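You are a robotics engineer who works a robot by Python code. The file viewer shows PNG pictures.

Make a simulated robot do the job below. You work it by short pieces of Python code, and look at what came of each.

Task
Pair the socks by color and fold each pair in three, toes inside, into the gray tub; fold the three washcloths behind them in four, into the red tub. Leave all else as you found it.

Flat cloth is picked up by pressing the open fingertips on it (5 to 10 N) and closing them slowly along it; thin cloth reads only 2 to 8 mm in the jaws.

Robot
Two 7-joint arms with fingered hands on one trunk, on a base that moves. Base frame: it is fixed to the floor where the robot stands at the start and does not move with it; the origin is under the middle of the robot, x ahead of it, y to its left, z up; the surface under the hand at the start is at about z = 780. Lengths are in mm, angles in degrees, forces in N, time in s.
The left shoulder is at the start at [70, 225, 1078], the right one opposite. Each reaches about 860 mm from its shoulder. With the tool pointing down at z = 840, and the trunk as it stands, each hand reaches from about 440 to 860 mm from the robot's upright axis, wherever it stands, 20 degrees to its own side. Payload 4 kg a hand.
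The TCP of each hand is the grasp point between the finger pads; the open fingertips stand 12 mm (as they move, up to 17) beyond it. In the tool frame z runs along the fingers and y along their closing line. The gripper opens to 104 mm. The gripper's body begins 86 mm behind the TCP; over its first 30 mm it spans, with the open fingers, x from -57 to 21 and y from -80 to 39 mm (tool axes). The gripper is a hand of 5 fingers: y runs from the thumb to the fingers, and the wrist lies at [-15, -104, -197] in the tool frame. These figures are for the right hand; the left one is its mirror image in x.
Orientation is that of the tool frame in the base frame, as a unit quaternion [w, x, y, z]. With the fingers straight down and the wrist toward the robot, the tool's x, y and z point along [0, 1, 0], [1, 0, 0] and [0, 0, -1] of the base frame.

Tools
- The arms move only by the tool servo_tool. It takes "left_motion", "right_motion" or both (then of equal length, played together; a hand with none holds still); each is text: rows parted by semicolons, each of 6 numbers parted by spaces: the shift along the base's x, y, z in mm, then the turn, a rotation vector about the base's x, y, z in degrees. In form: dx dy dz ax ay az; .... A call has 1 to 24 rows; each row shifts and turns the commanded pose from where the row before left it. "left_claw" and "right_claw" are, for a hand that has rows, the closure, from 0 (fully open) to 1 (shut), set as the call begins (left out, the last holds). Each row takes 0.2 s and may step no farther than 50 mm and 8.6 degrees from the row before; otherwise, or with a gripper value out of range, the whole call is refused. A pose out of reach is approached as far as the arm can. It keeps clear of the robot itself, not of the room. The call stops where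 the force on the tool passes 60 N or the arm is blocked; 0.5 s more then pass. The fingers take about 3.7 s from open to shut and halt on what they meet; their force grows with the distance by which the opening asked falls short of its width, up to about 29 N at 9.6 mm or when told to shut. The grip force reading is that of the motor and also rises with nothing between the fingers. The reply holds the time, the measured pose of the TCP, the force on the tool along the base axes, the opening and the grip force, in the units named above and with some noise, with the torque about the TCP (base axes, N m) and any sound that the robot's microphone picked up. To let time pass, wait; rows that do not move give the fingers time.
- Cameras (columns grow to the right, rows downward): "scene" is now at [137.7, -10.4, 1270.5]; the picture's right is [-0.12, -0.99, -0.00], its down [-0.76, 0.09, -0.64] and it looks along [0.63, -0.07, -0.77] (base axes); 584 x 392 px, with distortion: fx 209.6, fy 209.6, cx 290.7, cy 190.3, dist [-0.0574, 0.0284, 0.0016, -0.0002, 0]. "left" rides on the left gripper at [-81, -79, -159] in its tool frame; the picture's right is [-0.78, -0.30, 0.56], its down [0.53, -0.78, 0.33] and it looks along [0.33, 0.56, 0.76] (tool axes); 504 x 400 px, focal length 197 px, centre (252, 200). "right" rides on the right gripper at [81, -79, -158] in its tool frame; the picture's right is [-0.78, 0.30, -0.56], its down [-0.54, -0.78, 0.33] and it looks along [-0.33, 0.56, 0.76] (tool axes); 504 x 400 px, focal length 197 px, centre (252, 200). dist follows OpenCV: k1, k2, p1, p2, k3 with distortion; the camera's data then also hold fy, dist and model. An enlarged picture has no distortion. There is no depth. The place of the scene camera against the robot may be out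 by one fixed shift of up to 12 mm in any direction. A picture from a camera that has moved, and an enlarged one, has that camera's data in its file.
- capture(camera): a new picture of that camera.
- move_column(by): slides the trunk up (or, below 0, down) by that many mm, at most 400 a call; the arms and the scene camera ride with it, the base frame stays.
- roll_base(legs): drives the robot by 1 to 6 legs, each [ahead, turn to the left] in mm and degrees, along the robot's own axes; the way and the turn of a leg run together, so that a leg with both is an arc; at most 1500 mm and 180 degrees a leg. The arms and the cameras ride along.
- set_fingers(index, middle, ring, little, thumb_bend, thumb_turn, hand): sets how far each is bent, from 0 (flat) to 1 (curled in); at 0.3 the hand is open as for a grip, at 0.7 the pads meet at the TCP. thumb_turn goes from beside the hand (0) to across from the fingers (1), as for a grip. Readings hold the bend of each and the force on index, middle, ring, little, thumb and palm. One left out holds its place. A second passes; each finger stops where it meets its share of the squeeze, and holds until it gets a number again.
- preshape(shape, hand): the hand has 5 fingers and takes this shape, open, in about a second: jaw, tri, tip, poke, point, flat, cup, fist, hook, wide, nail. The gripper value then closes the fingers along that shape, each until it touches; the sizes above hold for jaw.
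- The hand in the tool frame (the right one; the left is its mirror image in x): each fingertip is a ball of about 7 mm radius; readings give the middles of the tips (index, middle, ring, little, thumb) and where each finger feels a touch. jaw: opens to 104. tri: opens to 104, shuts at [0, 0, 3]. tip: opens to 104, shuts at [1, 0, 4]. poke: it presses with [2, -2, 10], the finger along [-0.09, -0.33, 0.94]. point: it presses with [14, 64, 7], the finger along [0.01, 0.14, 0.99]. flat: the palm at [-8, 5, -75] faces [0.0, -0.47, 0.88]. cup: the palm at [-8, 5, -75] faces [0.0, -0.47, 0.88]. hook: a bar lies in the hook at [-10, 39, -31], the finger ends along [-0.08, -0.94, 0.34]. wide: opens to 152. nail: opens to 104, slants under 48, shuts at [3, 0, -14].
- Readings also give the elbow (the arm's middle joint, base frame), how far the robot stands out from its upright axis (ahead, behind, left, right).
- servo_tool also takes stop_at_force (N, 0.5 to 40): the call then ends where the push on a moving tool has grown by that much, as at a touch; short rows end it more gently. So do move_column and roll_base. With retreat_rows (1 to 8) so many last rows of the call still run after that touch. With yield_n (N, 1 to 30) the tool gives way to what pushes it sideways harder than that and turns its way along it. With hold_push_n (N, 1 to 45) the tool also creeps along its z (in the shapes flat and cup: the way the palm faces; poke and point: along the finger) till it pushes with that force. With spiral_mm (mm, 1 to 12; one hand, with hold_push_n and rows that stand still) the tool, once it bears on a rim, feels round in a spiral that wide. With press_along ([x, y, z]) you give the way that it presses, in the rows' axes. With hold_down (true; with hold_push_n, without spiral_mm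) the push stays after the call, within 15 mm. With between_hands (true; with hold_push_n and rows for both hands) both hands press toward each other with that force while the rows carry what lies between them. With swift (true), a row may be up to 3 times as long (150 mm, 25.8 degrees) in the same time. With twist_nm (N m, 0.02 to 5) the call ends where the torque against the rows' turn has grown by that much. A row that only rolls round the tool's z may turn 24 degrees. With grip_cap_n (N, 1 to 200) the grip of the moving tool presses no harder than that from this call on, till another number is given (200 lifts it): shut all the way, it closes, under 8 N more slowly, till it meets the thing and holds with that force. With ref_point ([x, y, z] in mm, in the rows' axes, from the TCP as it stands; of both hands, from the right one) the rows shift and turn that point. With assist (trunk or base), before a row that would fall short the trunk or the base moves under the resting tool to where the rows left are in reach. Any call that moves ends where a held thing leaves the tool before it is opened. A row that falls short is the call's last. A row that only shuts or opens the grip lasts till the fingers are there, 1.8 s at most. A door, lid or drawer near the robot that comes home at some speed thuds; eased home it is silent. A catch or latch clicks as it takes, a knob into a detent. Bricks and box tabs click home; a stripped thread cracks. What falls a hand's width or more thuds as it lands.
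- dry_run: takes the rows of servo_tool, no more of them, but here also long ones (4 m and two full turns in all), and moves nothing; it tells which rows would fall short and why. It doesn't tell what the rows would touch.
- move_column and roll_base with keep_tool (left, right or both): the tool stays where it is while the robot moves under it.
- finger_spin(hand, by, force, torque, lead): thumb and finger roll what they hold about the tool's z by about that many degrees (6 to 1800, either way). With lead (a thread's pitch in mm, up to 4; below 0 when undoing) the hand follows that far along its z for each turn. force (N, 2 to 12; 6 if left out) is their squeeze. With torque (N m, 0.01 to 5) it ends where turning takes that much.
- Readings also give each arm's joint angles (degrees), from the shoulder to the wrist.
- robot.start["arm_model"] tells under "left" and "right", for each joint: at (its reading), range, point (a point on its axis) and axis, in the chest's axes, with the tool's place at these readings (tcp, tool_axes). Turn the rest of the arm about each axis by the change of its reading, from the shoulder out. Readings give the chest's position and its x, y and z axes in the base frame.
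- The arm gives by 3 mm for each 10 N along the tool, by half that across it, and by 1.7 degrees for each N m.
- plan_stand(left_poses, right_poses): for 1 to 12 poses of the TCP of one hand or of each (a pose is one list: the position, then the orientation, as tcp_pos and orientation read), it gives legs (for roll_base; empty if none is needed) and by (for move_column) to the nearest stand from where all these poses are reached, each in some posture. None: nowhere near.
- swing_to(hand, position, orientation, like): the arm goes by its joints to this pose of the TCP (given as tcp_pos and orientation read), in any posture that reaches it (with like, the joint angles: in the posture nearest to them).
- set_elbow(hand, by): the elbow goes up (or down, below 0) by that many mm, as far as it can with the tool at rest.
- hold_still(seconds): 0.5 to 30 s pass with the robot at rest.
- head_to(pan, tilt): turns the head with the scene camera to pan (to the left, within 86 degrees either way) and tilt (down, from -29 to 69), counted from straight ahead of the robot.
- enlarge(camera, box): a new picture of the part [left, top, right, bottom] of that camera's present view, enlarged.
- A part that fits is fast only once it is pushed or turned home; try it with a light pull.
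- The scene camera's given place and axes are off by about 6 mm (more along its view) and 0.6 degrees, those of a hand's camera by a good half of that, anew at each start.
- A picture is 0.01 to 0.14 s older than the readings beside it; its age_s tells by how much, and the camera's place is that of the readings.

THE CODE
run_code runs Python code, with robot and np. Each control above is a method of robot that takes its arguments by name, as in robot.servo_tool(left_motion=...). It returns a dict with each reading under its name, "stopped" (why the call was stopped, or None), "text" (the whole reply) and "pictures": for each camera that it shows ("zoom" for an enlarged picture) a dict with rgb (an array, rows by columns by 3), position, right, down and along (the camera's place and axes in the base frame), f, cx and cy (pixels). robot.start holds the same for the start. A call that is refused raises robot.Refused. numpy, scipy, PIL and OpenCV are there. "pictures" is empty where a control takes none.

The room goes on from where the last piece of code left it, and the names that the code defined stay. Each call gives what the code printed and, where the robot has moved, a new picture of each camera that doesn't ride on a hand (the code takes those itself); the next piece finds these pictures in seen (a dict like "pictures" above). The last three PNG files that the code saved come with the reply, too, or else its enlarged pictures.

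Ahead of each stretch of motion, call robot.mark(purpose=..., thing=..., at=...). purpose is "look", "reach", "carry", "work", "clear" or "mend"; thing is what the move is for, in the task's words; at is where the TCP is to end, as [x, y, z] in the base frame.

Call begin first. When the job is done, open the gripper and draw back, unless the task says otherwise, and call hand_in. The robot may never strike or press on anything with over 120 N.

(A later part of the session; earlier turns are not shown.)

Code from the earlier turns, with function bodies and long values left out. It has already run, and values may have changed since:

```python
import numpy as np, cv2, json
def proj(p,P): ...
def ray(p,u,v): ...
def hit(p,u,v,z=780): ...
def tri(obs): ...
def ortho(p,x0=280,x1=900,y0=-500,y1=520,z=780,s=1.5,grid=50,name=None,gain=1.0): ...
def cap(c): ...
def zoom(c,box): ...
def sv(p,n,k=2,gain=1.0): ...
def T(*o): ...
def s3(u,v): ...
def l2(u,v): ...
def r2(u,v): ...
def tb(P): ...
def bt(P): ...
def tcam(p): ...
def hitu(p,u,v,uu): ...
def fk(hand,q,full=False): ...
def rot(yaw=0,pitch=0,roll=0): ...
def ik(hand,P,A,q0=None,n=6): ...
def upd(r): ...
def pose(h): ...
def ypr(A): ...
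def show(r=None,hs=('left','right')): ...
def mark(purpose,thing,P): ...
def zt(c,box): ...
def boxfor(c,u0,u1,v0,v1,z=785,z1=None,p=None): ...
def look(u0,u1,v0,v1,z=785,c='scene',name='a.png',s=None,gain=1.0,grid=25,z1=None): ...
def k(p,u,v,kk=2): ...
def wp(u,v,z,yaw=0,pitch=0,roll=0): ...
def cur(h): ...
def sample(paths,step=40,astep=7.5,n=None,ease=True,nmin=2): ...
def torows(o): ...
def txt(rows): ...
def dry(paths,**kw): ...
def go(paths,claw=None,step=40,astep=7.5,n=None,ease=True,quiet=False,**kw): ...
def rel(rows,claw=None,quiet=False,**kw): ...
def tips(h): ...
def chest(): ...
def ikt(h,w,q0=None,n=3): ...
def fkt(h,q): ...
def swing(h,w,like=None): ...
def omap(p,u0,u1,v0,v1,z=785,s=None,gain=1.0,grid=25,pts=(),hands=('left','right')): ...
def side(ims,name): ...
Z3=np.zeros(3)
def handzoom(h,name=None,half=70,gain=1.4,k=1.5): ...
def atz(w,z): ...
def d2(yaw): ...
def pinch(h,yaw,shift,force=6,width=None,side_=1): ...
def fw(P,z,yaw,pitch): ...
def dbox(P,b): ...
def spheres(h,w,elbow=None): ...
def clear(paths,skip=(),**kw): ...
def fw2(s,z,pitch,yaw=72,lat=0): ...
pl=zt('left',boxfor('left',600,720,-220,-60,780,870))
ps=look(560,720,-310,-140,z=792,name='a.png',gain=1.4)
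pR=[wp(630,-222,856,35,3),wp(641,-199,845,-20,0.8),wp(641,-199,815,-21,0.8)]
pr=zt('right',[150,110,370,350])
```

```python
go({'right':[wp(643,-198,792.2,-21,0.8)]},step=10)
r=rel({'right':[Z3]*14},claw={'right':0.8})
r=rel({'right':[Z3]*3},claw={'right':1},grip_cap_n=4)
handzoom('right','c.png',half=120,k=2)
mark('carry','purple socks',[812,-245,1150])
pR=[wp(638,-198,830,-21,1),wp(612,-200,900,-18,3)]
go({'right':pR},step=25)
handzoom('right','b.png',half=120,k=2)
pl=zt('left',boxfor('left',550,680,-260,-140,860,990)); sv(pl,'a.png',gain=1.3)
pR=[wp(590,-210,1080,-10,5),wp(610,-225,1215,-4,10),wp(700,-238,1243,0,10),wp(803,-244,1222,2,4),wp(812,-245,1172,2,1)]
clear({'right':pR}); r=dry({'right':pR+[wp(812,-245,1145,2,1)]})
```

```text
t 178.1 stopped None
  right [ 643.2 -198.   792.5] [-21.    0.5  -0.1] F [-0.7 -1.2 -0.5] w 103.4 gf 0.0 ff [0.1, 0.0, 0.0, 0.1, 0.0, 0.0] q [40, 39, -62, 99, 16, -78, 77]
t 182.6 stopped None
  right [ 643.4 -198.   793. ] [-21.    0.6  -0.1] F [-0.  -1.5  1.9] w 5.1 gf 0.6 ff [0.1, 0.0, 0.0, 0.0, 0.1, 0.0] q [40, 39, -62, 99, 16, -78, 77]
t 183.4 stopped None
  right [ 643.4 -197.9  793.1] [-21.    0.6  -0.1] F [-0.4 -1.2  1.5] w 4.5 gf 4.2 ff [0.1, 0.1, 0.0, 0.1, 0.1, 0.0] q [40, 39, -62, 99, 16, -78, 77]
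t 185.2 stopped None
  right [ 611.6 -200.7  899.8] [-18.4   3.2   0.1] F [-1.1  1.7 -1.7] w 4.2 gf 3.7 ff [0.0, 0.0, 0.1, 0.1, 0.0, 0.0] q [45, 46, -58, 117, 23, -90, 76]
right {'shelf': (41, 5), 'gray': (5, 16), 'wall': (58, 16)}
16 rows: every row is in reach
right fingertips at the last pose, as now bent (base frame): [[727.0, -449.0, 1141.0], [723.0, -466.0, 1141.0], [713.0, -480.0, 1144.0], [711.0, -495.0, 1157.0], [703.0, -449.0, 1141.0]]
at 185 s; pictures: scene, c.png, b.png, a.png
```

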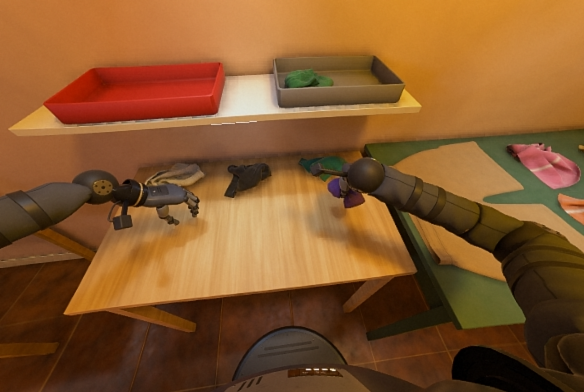

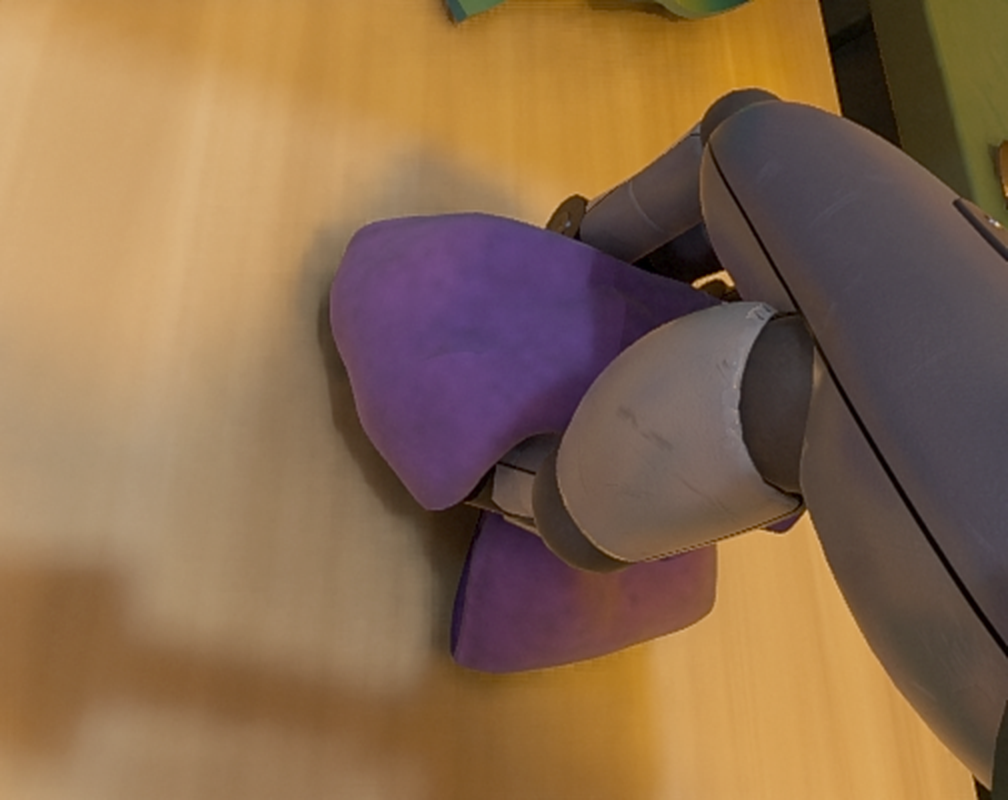

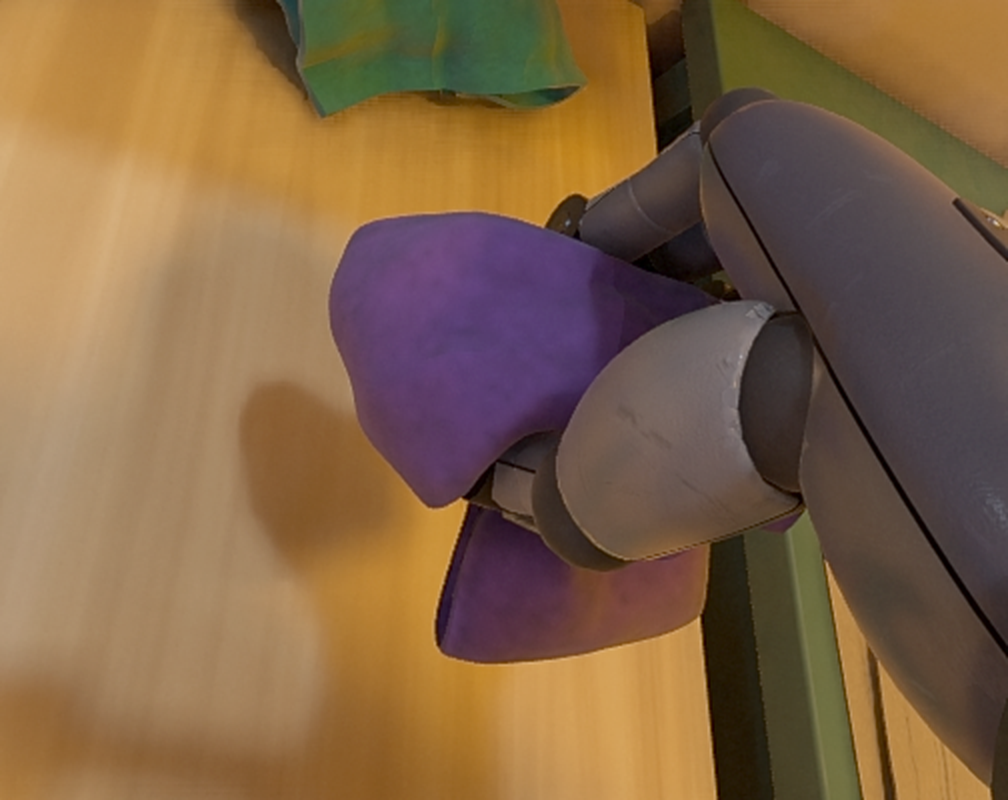

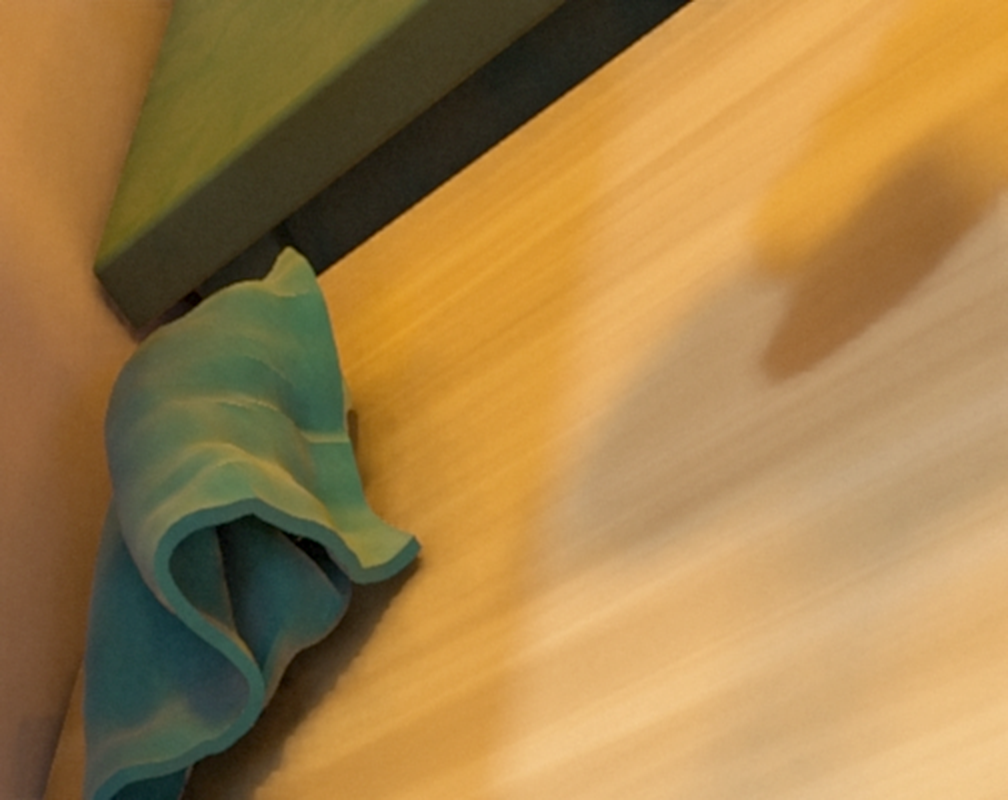

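```python
go({'right':pR+[wp(812,-245,1160,2,1)]},step=40)
r=rel({'right':[[0,0,-5],[0,0,-4],[0,0,-1.5]]})
mark('clear','purple socks',[810,-247,1205])
r=rel({'right':[[0,0,0.4]]*13+[[0,0,12],[0,0,22],[-1,0,18],[-1,-2,6]]},claw={'right':0.22},grip_cap_n=200)
handzoom('right','c.png',half=150,k=2)
p=zt('scene',[290,30,410,110]); sv(p,'a.png',gain=1.3)
pr=zt('right',[140,130,380,370]); side([omap(pr,730,890,-335,-175,1165,gain=1.3,hands=['right'])],'b.png')
```

```text
t 189.0 stopped None
  right [ 813.  -244.5 1158.8] [2.2 1.1 0.1] F [ 2.5 -0.8 -1.2] w 3.8 gf 3.8 ff [0.0, 0.0, 0.1, 0.0, 0.1, 0.0] q [87, 29, -52, 60, 54, -84, 19]
t 190.2 stopped None
  right [ 812.3 -244.1 1149.7] [2.2 1.1 0.1] F [2.1 0.5 3.5] w 3.8 gf 3.9 ff [0.0, 0.1, 0.0, 0.0, 0.0, 0.0] q [86, 30, -52, 61, 54, -83, 20]
t 194.8 stopped None
  right [ 810.6 -246.4 1212.5] [2.2 1.  0.2] F [ 0.9  0.9 -1.9] w 81.0 gf 0.0 ff [0.1, 0.0, 0.1, 0.1, 0.1, 0.1] q [94, 26, -51, 54, 54, -88, 16]
at 195 s; pictures: scene, c.png, a.png, b.png
```

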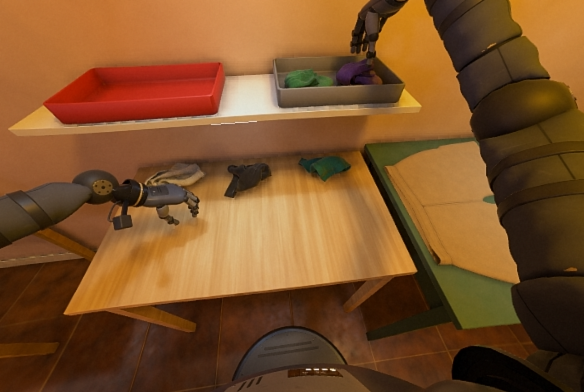

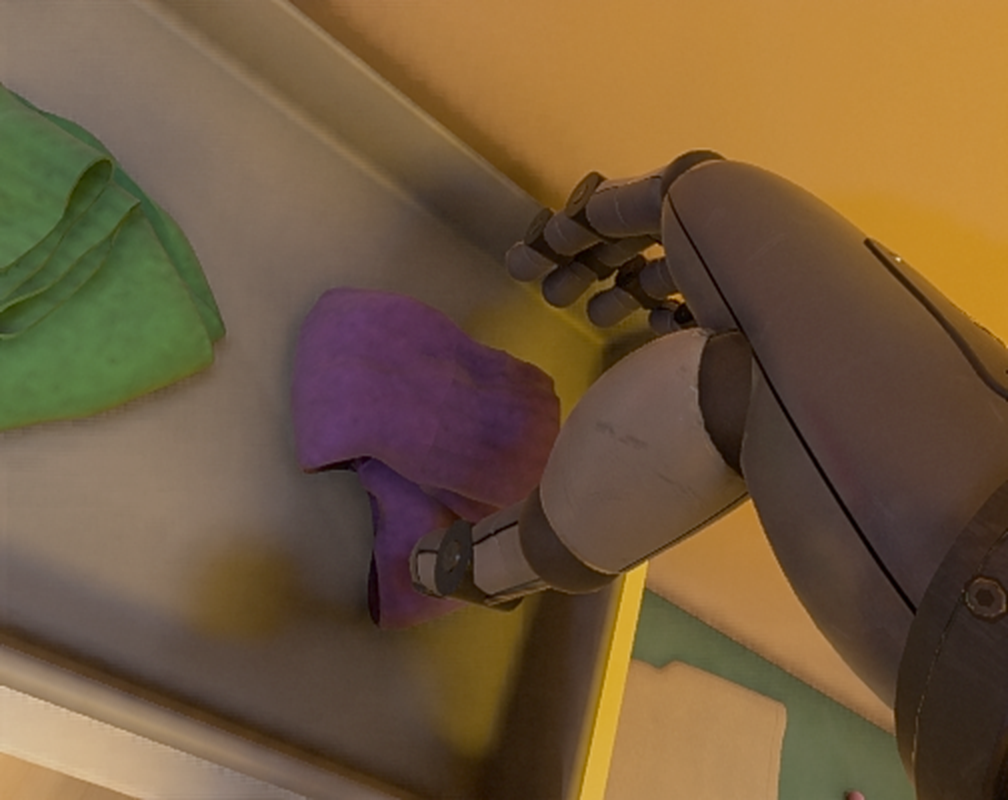

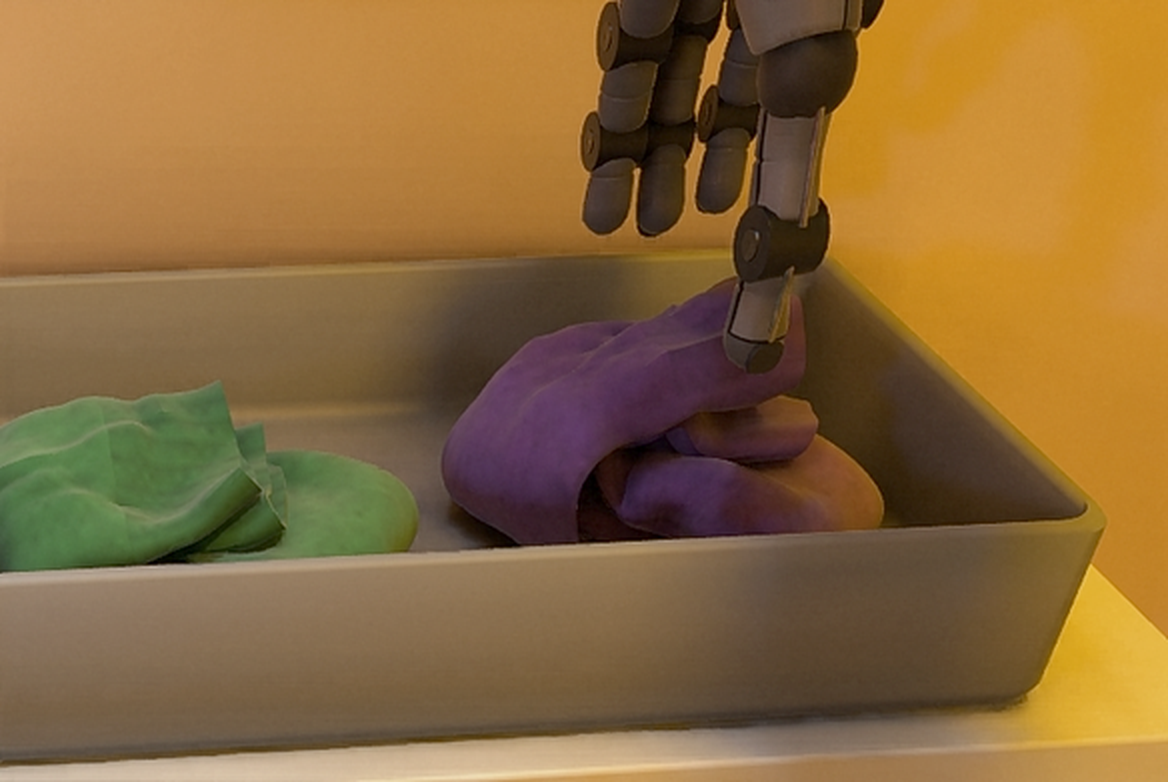

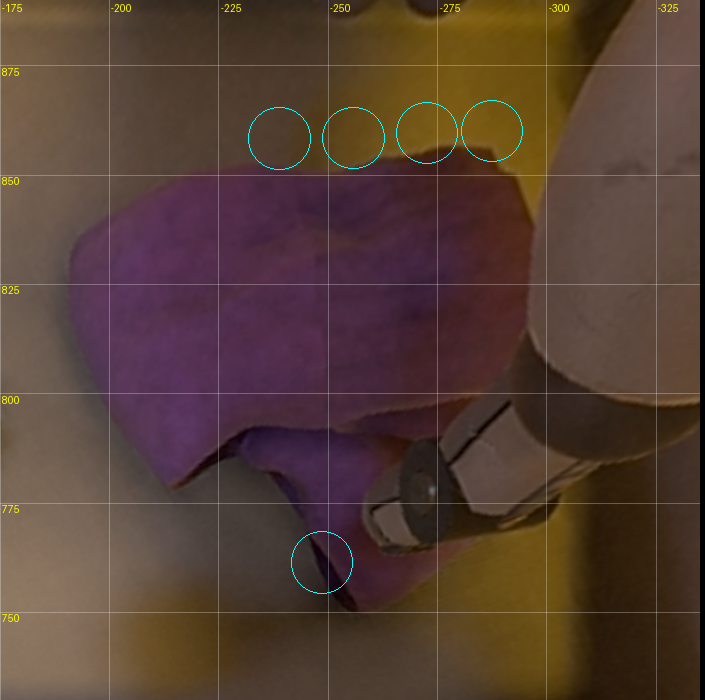

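```python
mark('work','purple socks',[811,-243,1155])
r=rel({'right':[[0.2,0.5,1]]*4+[[0,0.5,0]]*4},claw={'right':0.74},quiet=True)
go({'right':[wp(811,-243,1170,2,1),wp(811,-243,1154,2,1)]},step=12)
p=zt('scene',[290,30,410,110]); a=sv(p,'a.png',gain=1.3,k=1.5)
mark('clear','purple socks',[790,-243,1228])
r=rel({'right':[[0,0,0],[0,0,8],[0,0,20],[-5,0,28],[-15,0,18]]})
p=zt('scene',[290,30,410,110]); b=sv(p,'a.png',gain=1.3,k=1.5); side([a,b],'a.png')
handzoom('right','c.png',half=150,k=2)
```

```text
t 198.4 stopped None
  right [ 810.8 -243.1 1157. ] [2.2 1.3 0.1] F [ 1.3 -2.   4. ] w 26.2 gf 0.1 ff [0.0, 0.1, 0.0, 0.0, 0.0, 0.0] q [87, 30, -52, 61, 54, -83, 20]
t 200.1 stopped None
  right [ 790.9 -243.7 1228.1] [ 2.1  0.9 -0.3] F [-0.3 -1.4 -0.7] w 26.9 gf 0.1 ff [0.1, 0.0, 0.0, 0.1, 0.0, 0.1] q [94, 28, -51, 59, 55, -91, 19]
at 200 s; pictures: scene, a.png, c.png
```

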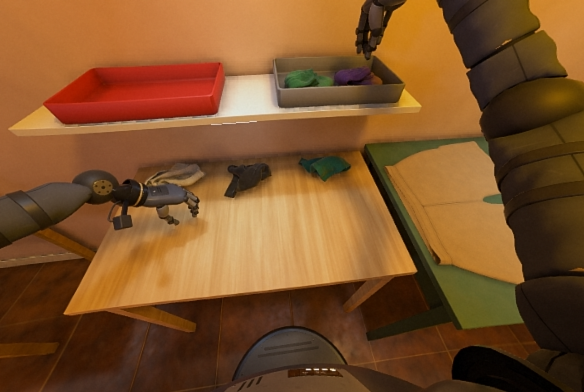

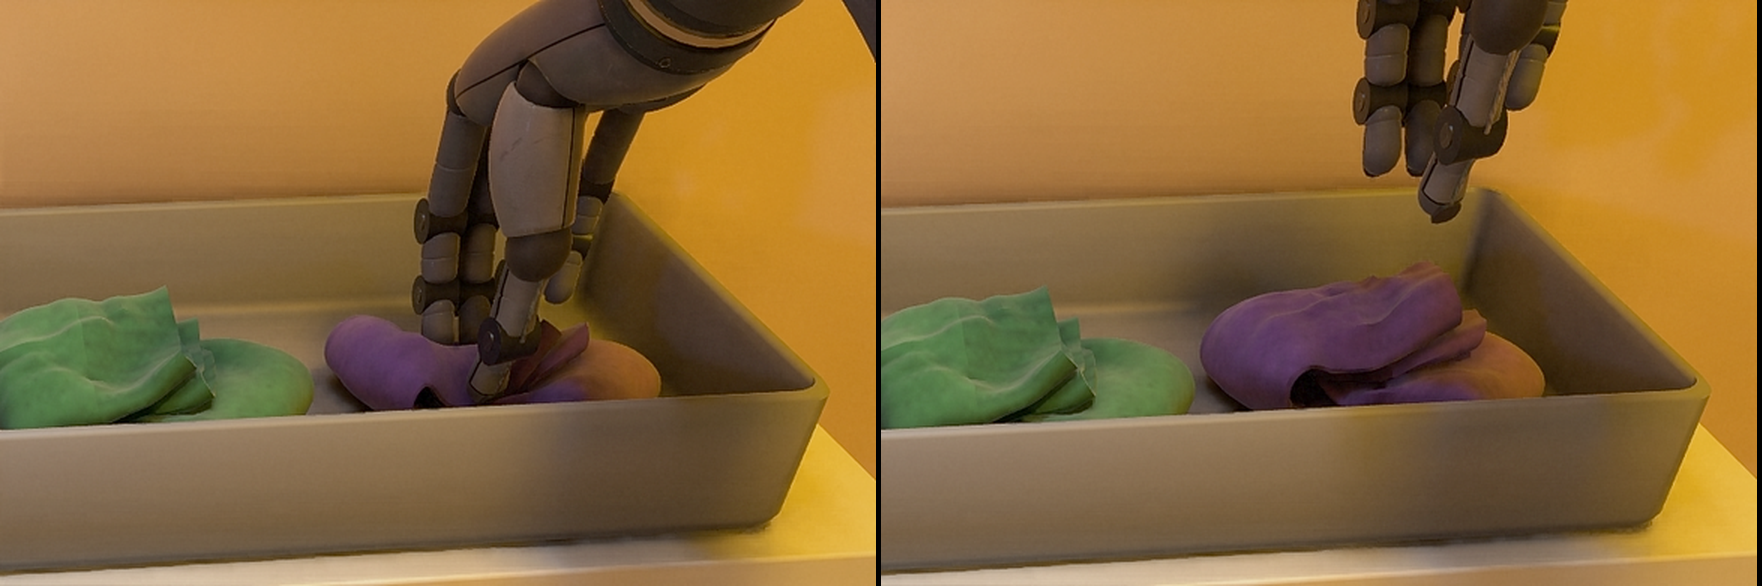

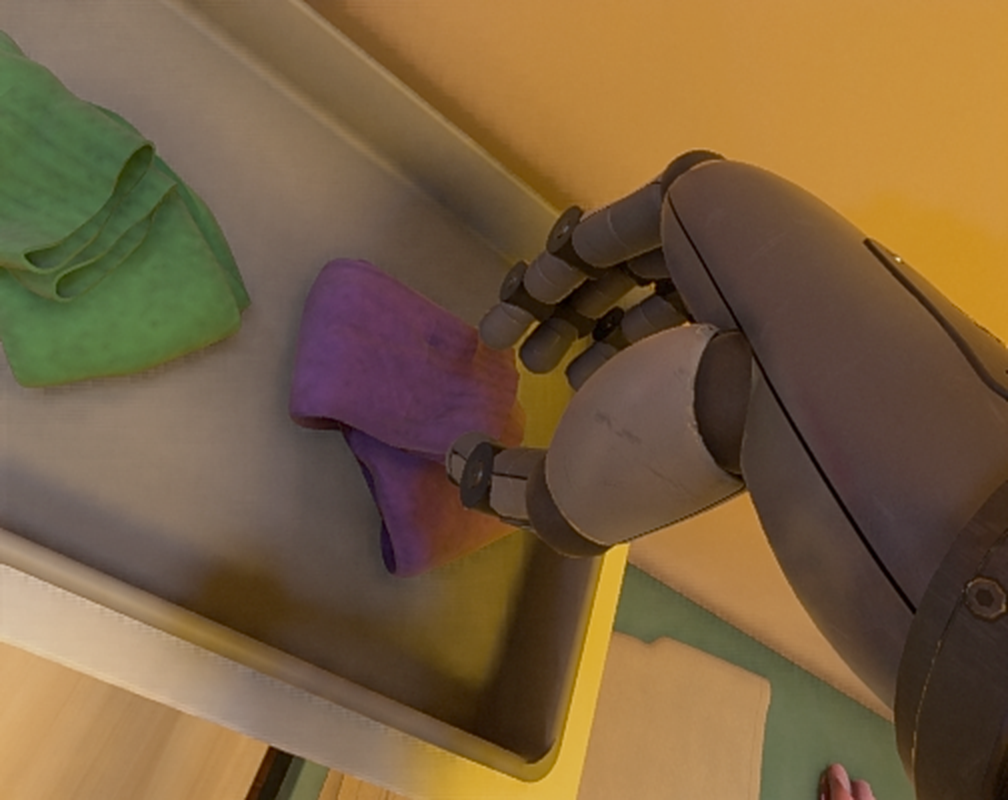

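```python
Gs=zt('scene',boxfor('scene',740,930,-340,-90,780,840)); Gl=zt('left',boxfor('left',740,930,-340,-90,780,840))
Ds=zt('scene',boxfor('scene',700,920,0,220,780,840)); Dl=zt('left',boxfor('left',700,920,0,220,780,840))
sv(Gs,'a.png',gain=1.5); sv(Gl,'b.png',gain=1.4); sv(Ds,'c.png',gain=1.9)
sv(Dl,'d.png',gain=1.8); sv(Gs,'a.png',gain=1.5); sv(Gl,'b.png',gain=1.4); sv(Ds,'c.png',gain=1.9)
```

```text
at 200 s; pictures: a.png, b.png, c.png
```

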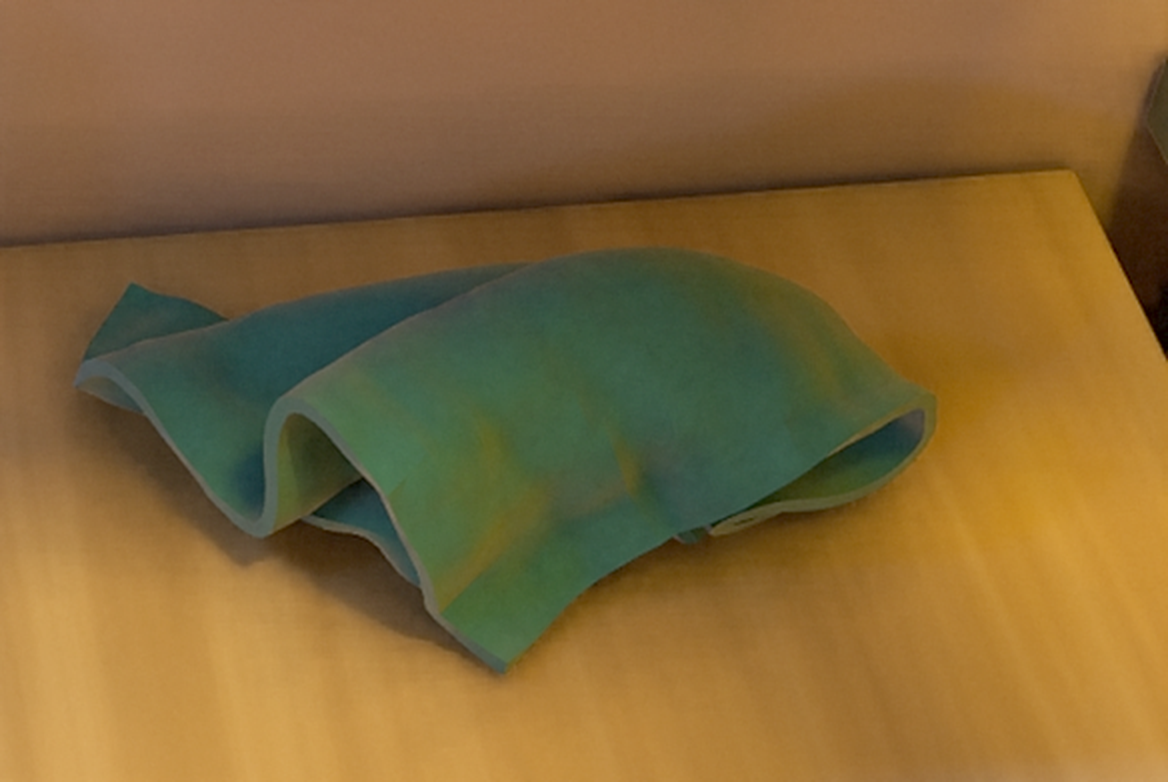

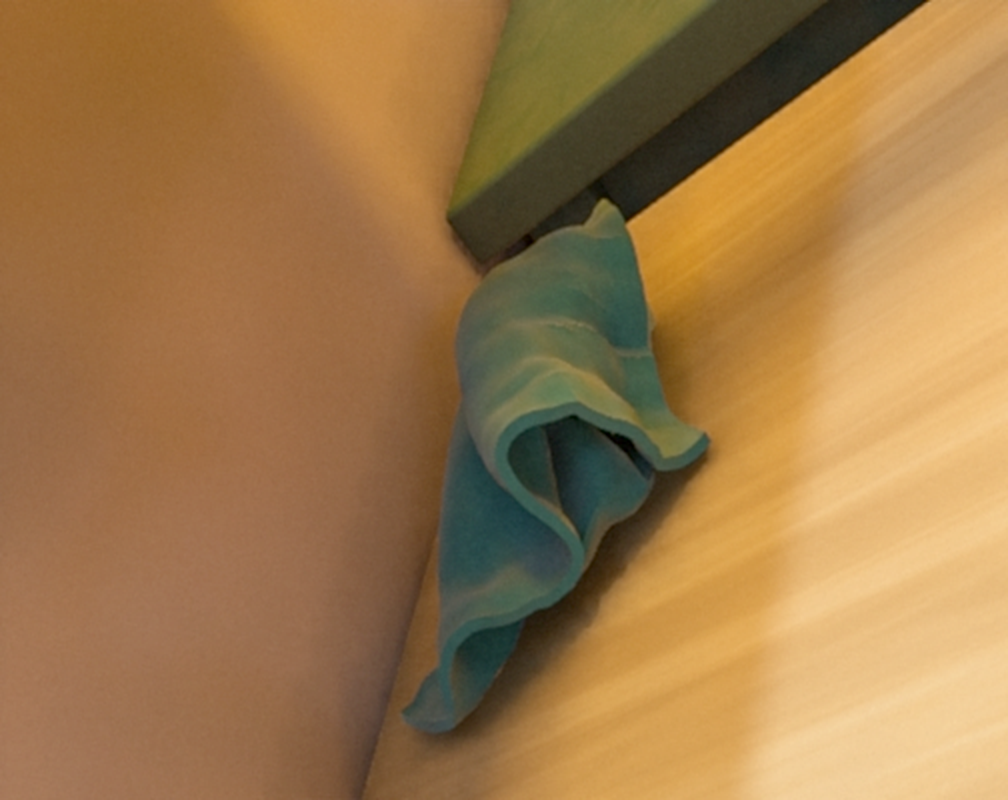

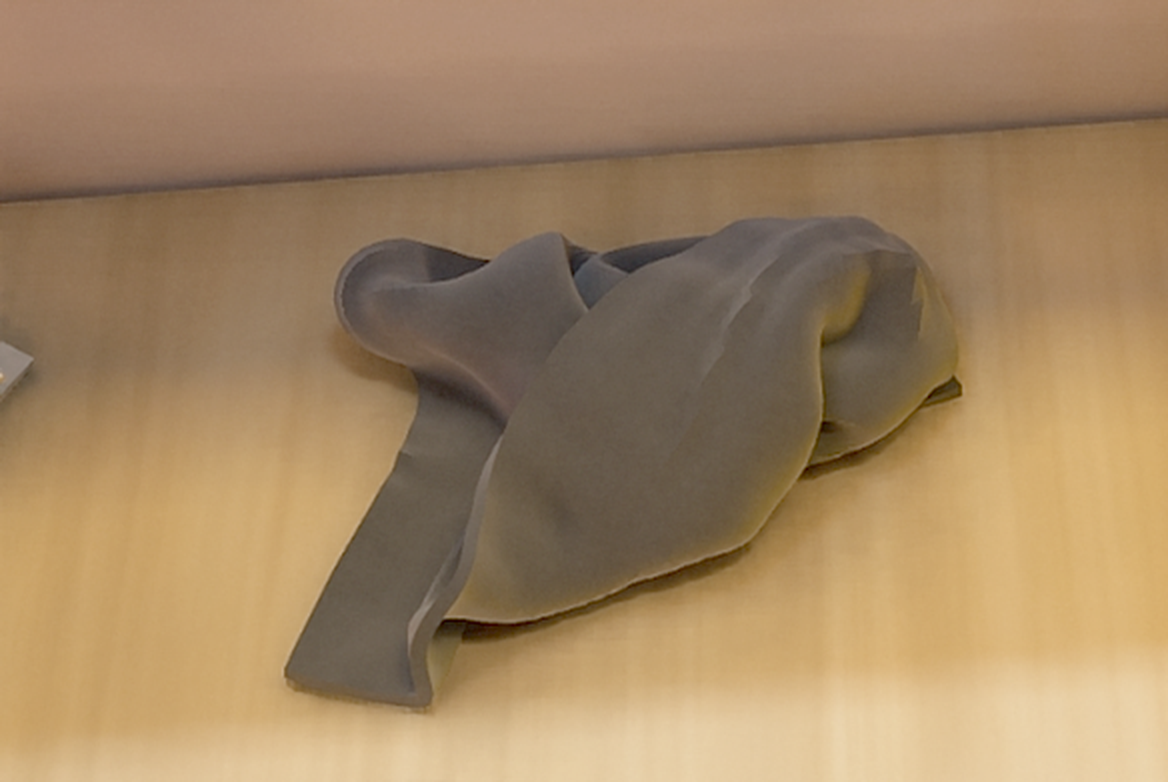

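View /workdir/runs/start0/d.png

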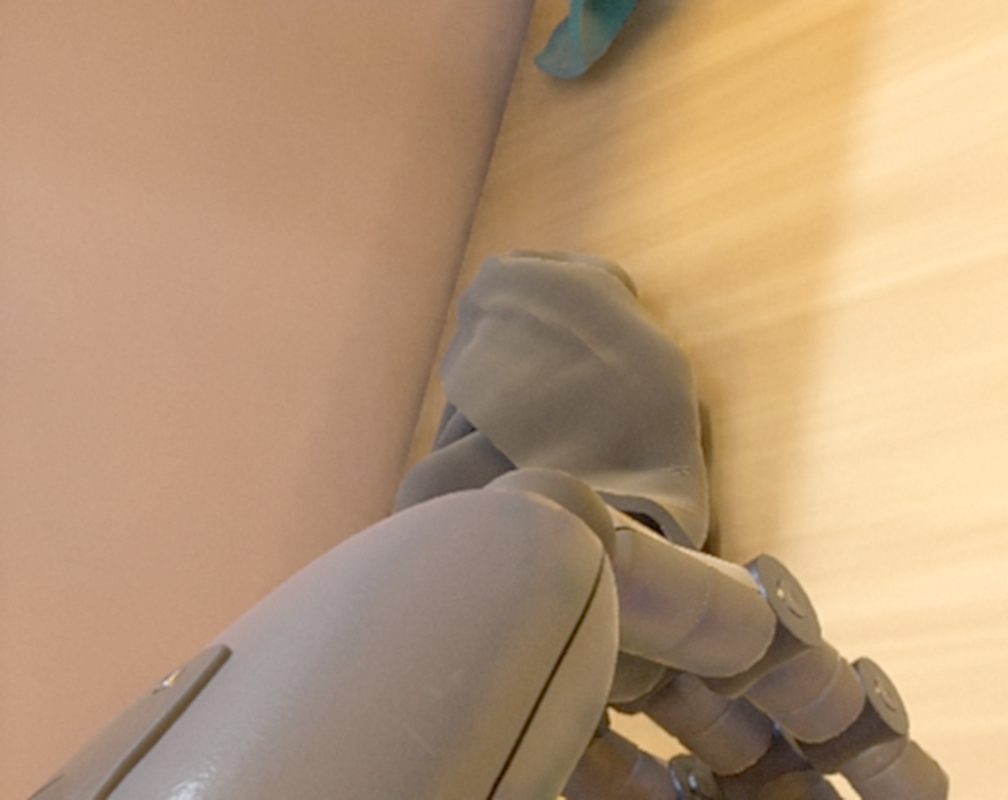

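```python
c1=T(k(Gs,503,668),k(Gl,706,440)); c2=T(k(Gs,132,284),k(Gl,403,712))
pts=[T(k(Gs,432,605),k(Gl,660,468)),T(k(Gs,295,400),k(Gl,505,435)),T(k(Gs,262,530),k(Gl,578,565)),T(k(Gs,95,368),k(Gl,452,640))]
e=[c1]+pts+[c2]; print('edge',sum(np.linalg.norm(a-b) for a,b in zip(e[:-1],e[1:])))
ortho(Gs,740,930,-340,-90,784,s=4.5,grid=25,name='a.png',gain=1.5)
g=np.array([759,-191,0])+22*d2(-12)
pR=[wp(690,-235,1238,2,8),wp(595,-220,1195,0,10),wp(590,-205,980,-5,10),wp(720,-195,850,-10,6),wp(g[0],g[1],822,-12,3)]
clear({'right':pR}); r=dry({'right':pR+[wp(g[0],g[1],795,-12,3)]})
```

```text
[ 761. -196.  777.] [array([1. , 5.5]), array([-3.6, -0.4])]
[ 905. -124.  783.] [array([2.1, 6.5]), array([-4.6, -0.3])]
[ 775. -180.  786.] [array([1.5, 7.5]), array([-5. , -0.6])]
[ 795. -145.  840.] [array([2.3, 8.5]), array([-6.2, -0.7])]
[ 802. -142.  790.] [array([1.3, 5.6]), array([-3.9, -0.4])]
[ 842. -105.  811.] [array([2.7, 9.2]), array([-6.7, -0.5])]
edge 269.9336282175384
right {'shelf': (42, 9), 'gray': (59, 8), 'table': (64, 18)}
19 rows: every row is in reach
right fingertips at the last pose, as now bent (base frame): [[721.0, -400.0, 793.0], [714.0, -416.0, 793.0], [707.0, -430.0, 797.0], [700.0, -445.0, 809.0], [682.0, -387.0, 791.0]]
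at 200 s; pictures: scene, a.png
```

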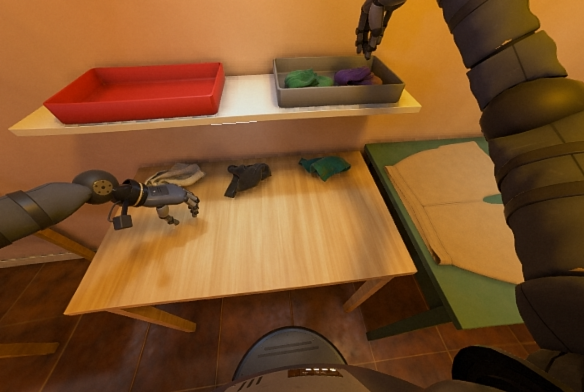

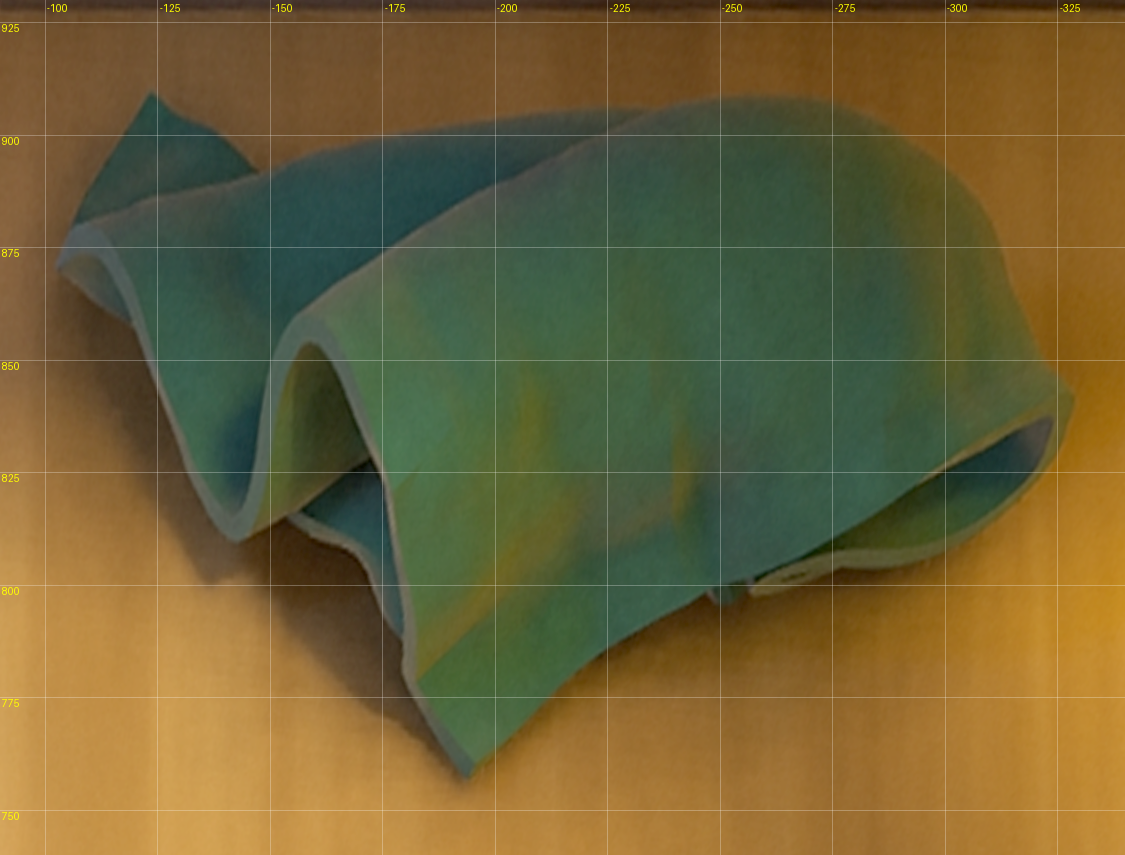

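```python
g=np.array([760,-192,0])+19*d2(-26)
pR=[wp(690,-235,1238,2,8),wp(595,-220,1195,0,10),wp(590,-205,980,-10,10),wp(715,-195,860,-22,6),wp(g[0],g[1],826,-26,3)]
mark('reach','green washcloth',[g[0],g[1],795])
go({'right':pR},claw={'right':0.77},step=42)
pr=zt('right',[170,130,350,330]); sv(pr,'b.png',gain=1.5)
side([omap(pr,730,850,-260,-140,784,gain=1.5,hands=['right']),omap(Gs,730,850,-260,-140,784,gain=1.5,hands=['right'])],'a.png')
```

```text
t 204.1 stopped None
  right [ 776.5 -199.9  826.6] [-26.1   3.1  -0. ] F [-2.1  0.7 -0.4] w 25.6 gf 0.1 ff [0.0, 0.0, 0.0, 0.0, 0.1, 0.0] q [55, 25, -63, 68, 20, -71, 70]
at 204 s; pictures: scene, b.png, a.png
```

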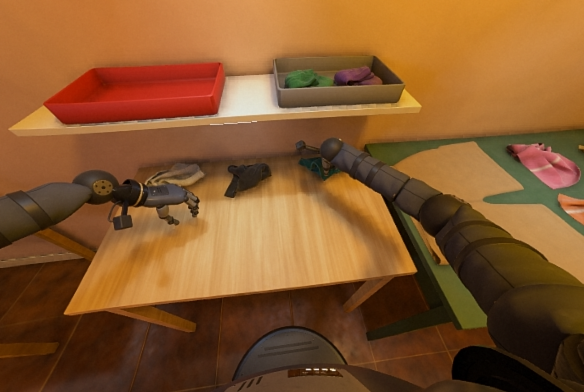

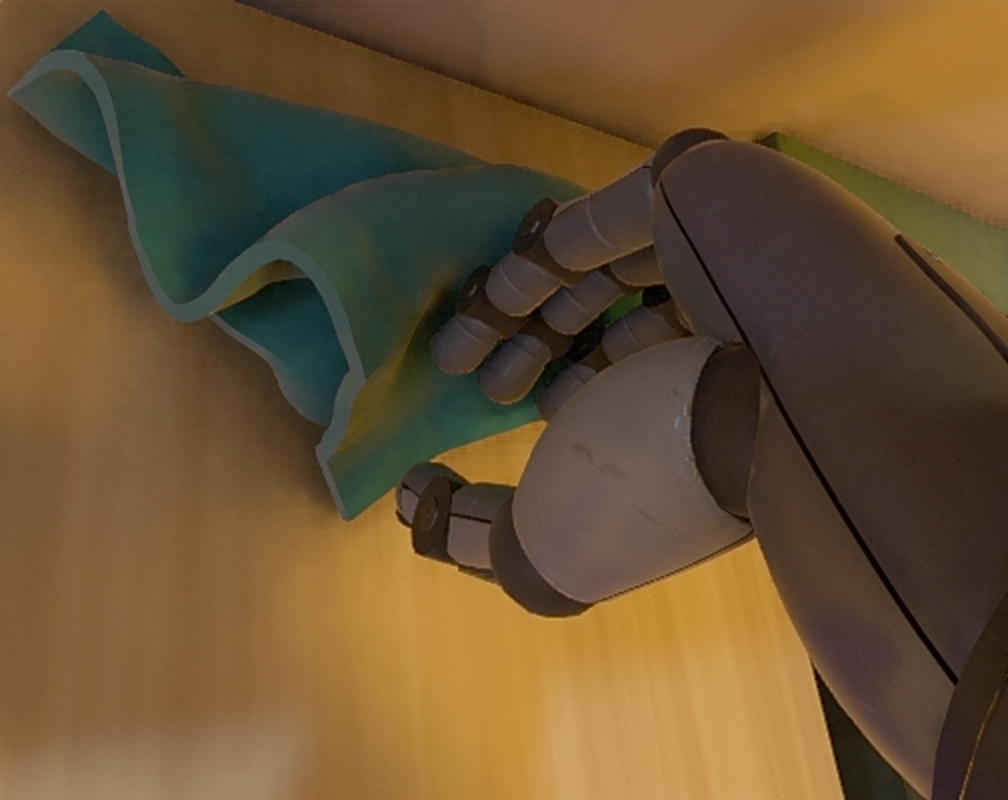

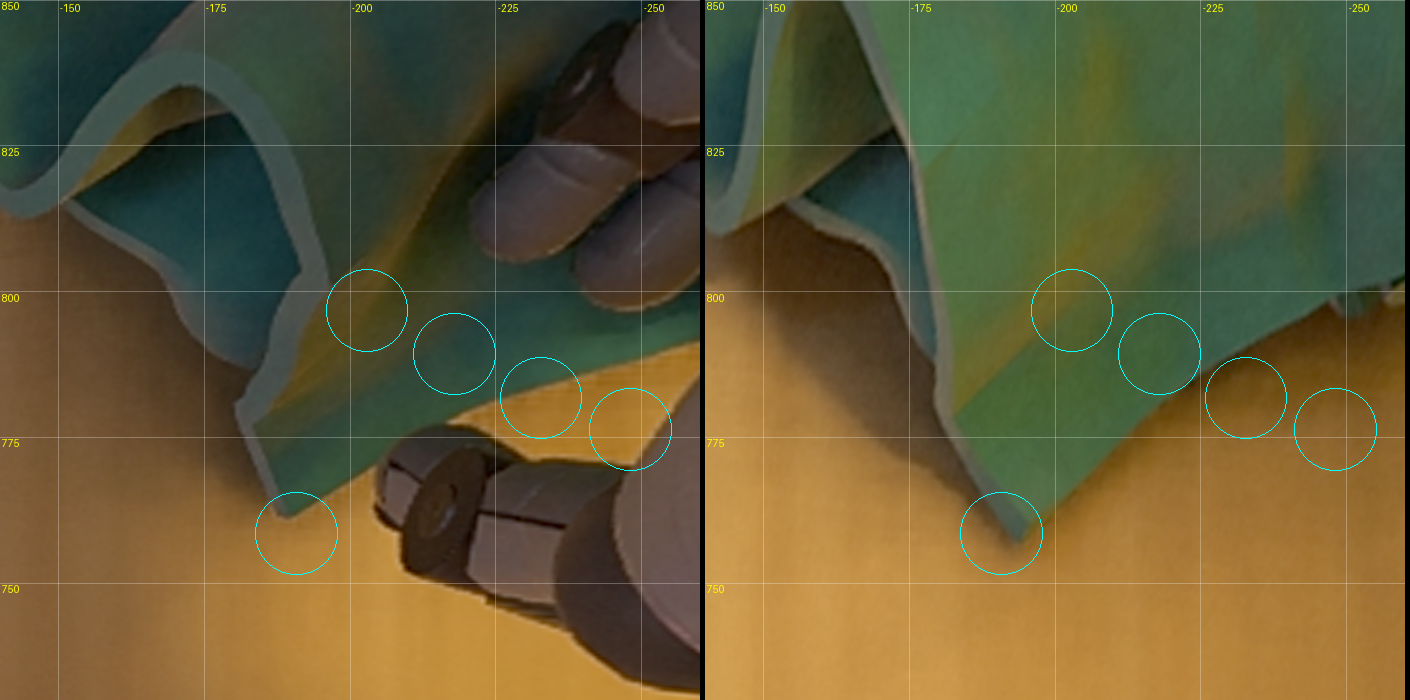

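```python
go({'right':[wp(780,-200.5,806,-28,3),wp(781.5,-201.5,795,-28,3)]},claw={'right':0.8},step=10)
pinch('right',-28,8,force=6)
handzoom('right','c.png',half=80,k=2,gain=1.6)
mark('carry','green washcloth',[540,-90,1150])
go({'right':[wp(778,-203,815,-26,4),wp(750,-198,850,-20,8)]},step=18)
handzoom('right','b.png',half=150,k=2,gain=1.6)
pl=zt('left',boxfor('left',700,920,-330,-90,780,900)); sv(pl,'a.png',gain=1.4)
```

```text
t 205.9 stopped None
  right [ 782.3 -200.2  801.4] [-27.9   3.7   0.3] F [-2.1  1.3 10.7] w 20.2 gf 0.1 ff [0.0, 0.1, 0.0, 0.0, 0.0, 0.0] q [54, 22, -63, 62, 17, -67, 72]
t 208.8 stopped None
  right [ 789.3 -206.5  797.1] [-28.    3.3   0.1] F [-0.7  0.8  5.6] w 0.0 gf 29.5 ff [0.0, 0.0, 0.0, 0.1, 0.0, 0.0] q [54, 21, -63, 59, 18, -66, 71]
[[7.8, 3.8, 4.4], [-9.8, -0.5, 3.9], [-27.7, -1.0, 0.2], [-43.1, 1.6, -11.9], [-0.7, -0.9, 2.5]]
t 210.8 stopped None
  right [ 749.6 -196.9  847.7] [-20.3   7.9   0.1] F [-0.9 -0.1 -1.2] w 0.0 gf 3.2 ff [0.0, 0.1, 0.0, 0.0, 0.0, 0.1] q [52, 31, -62, 83, 16, -72, 70]
at 211 s; pictures: scene, c.png, b.png, a.png
```

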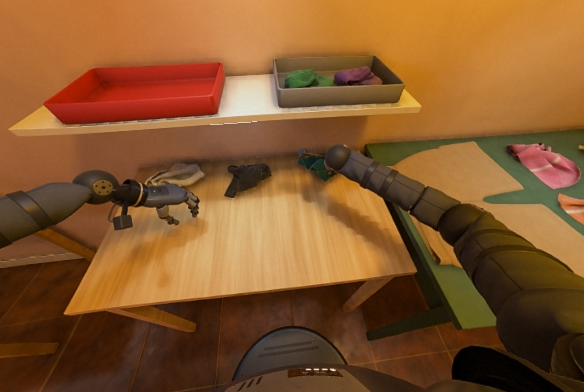

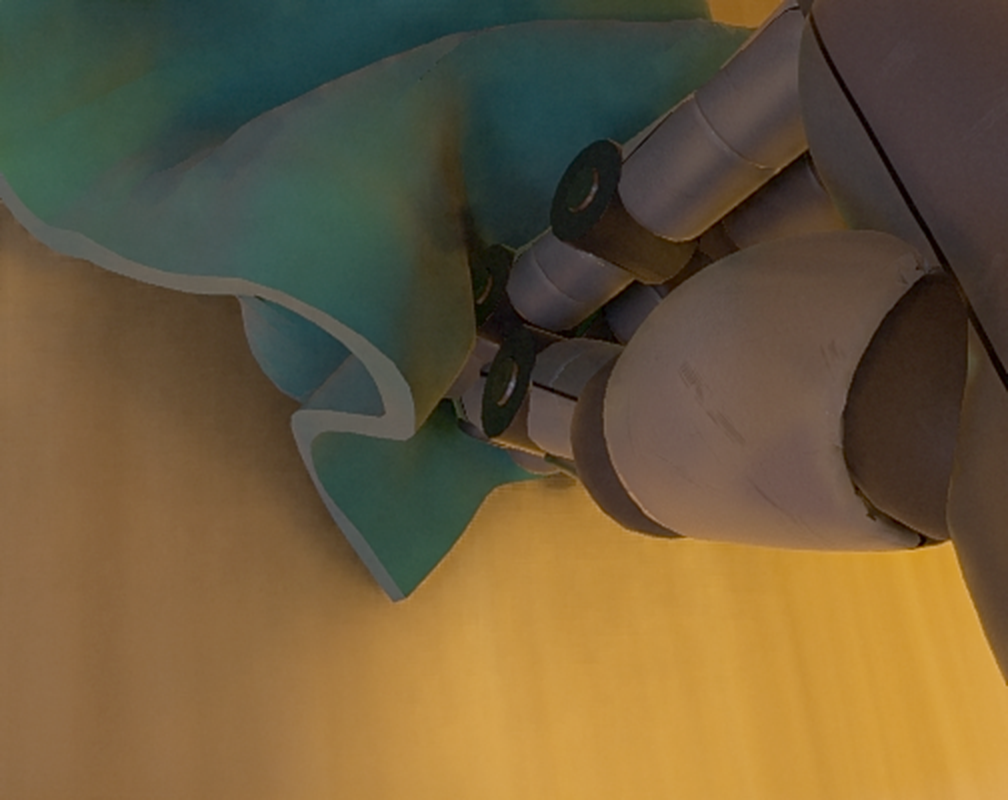

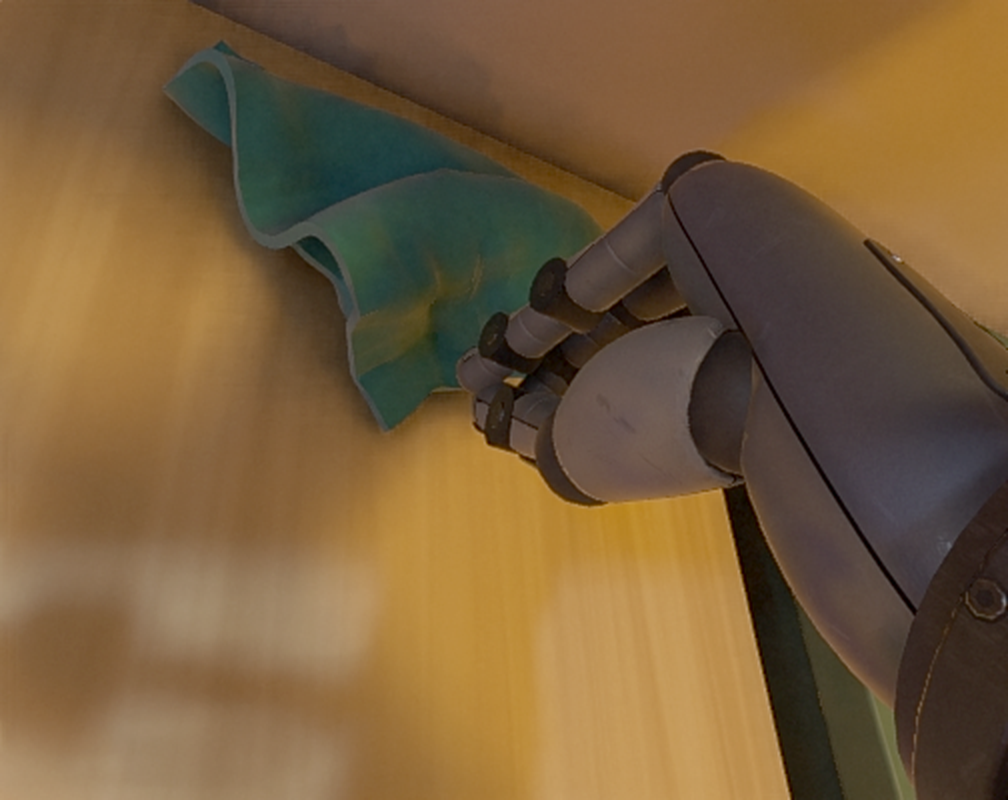

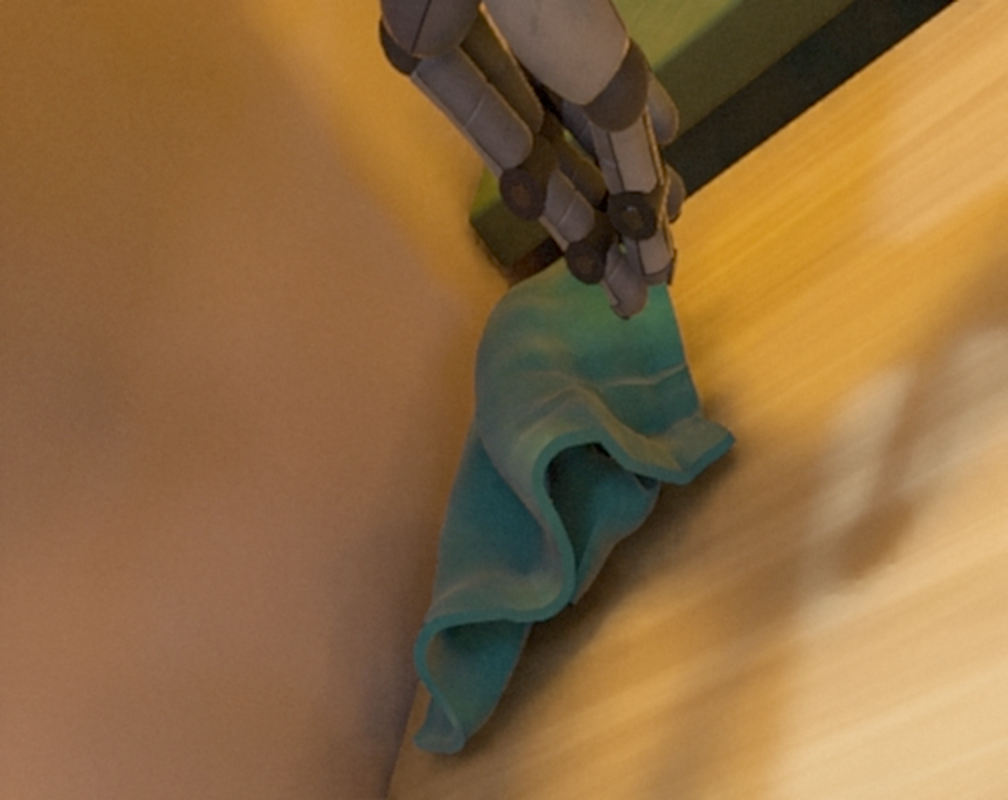

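```python
Gr=zt('right',boxfor('right',745,850,-260,-140,780,830)); Gl=zt('left',boxfor('left',745,830,-250,-150,780,830))
sv(Gr,'a.png',gain=1.7); sv(Gl,'b.png',gain=1.5)
Gs=zt('scene',boxfor('scene',740,930,-340,-90,780,840)); sv(Gs,'c.png',gain=1.5)
```

```text
at 211 s; pictures: a.png, b.png, c.png
```

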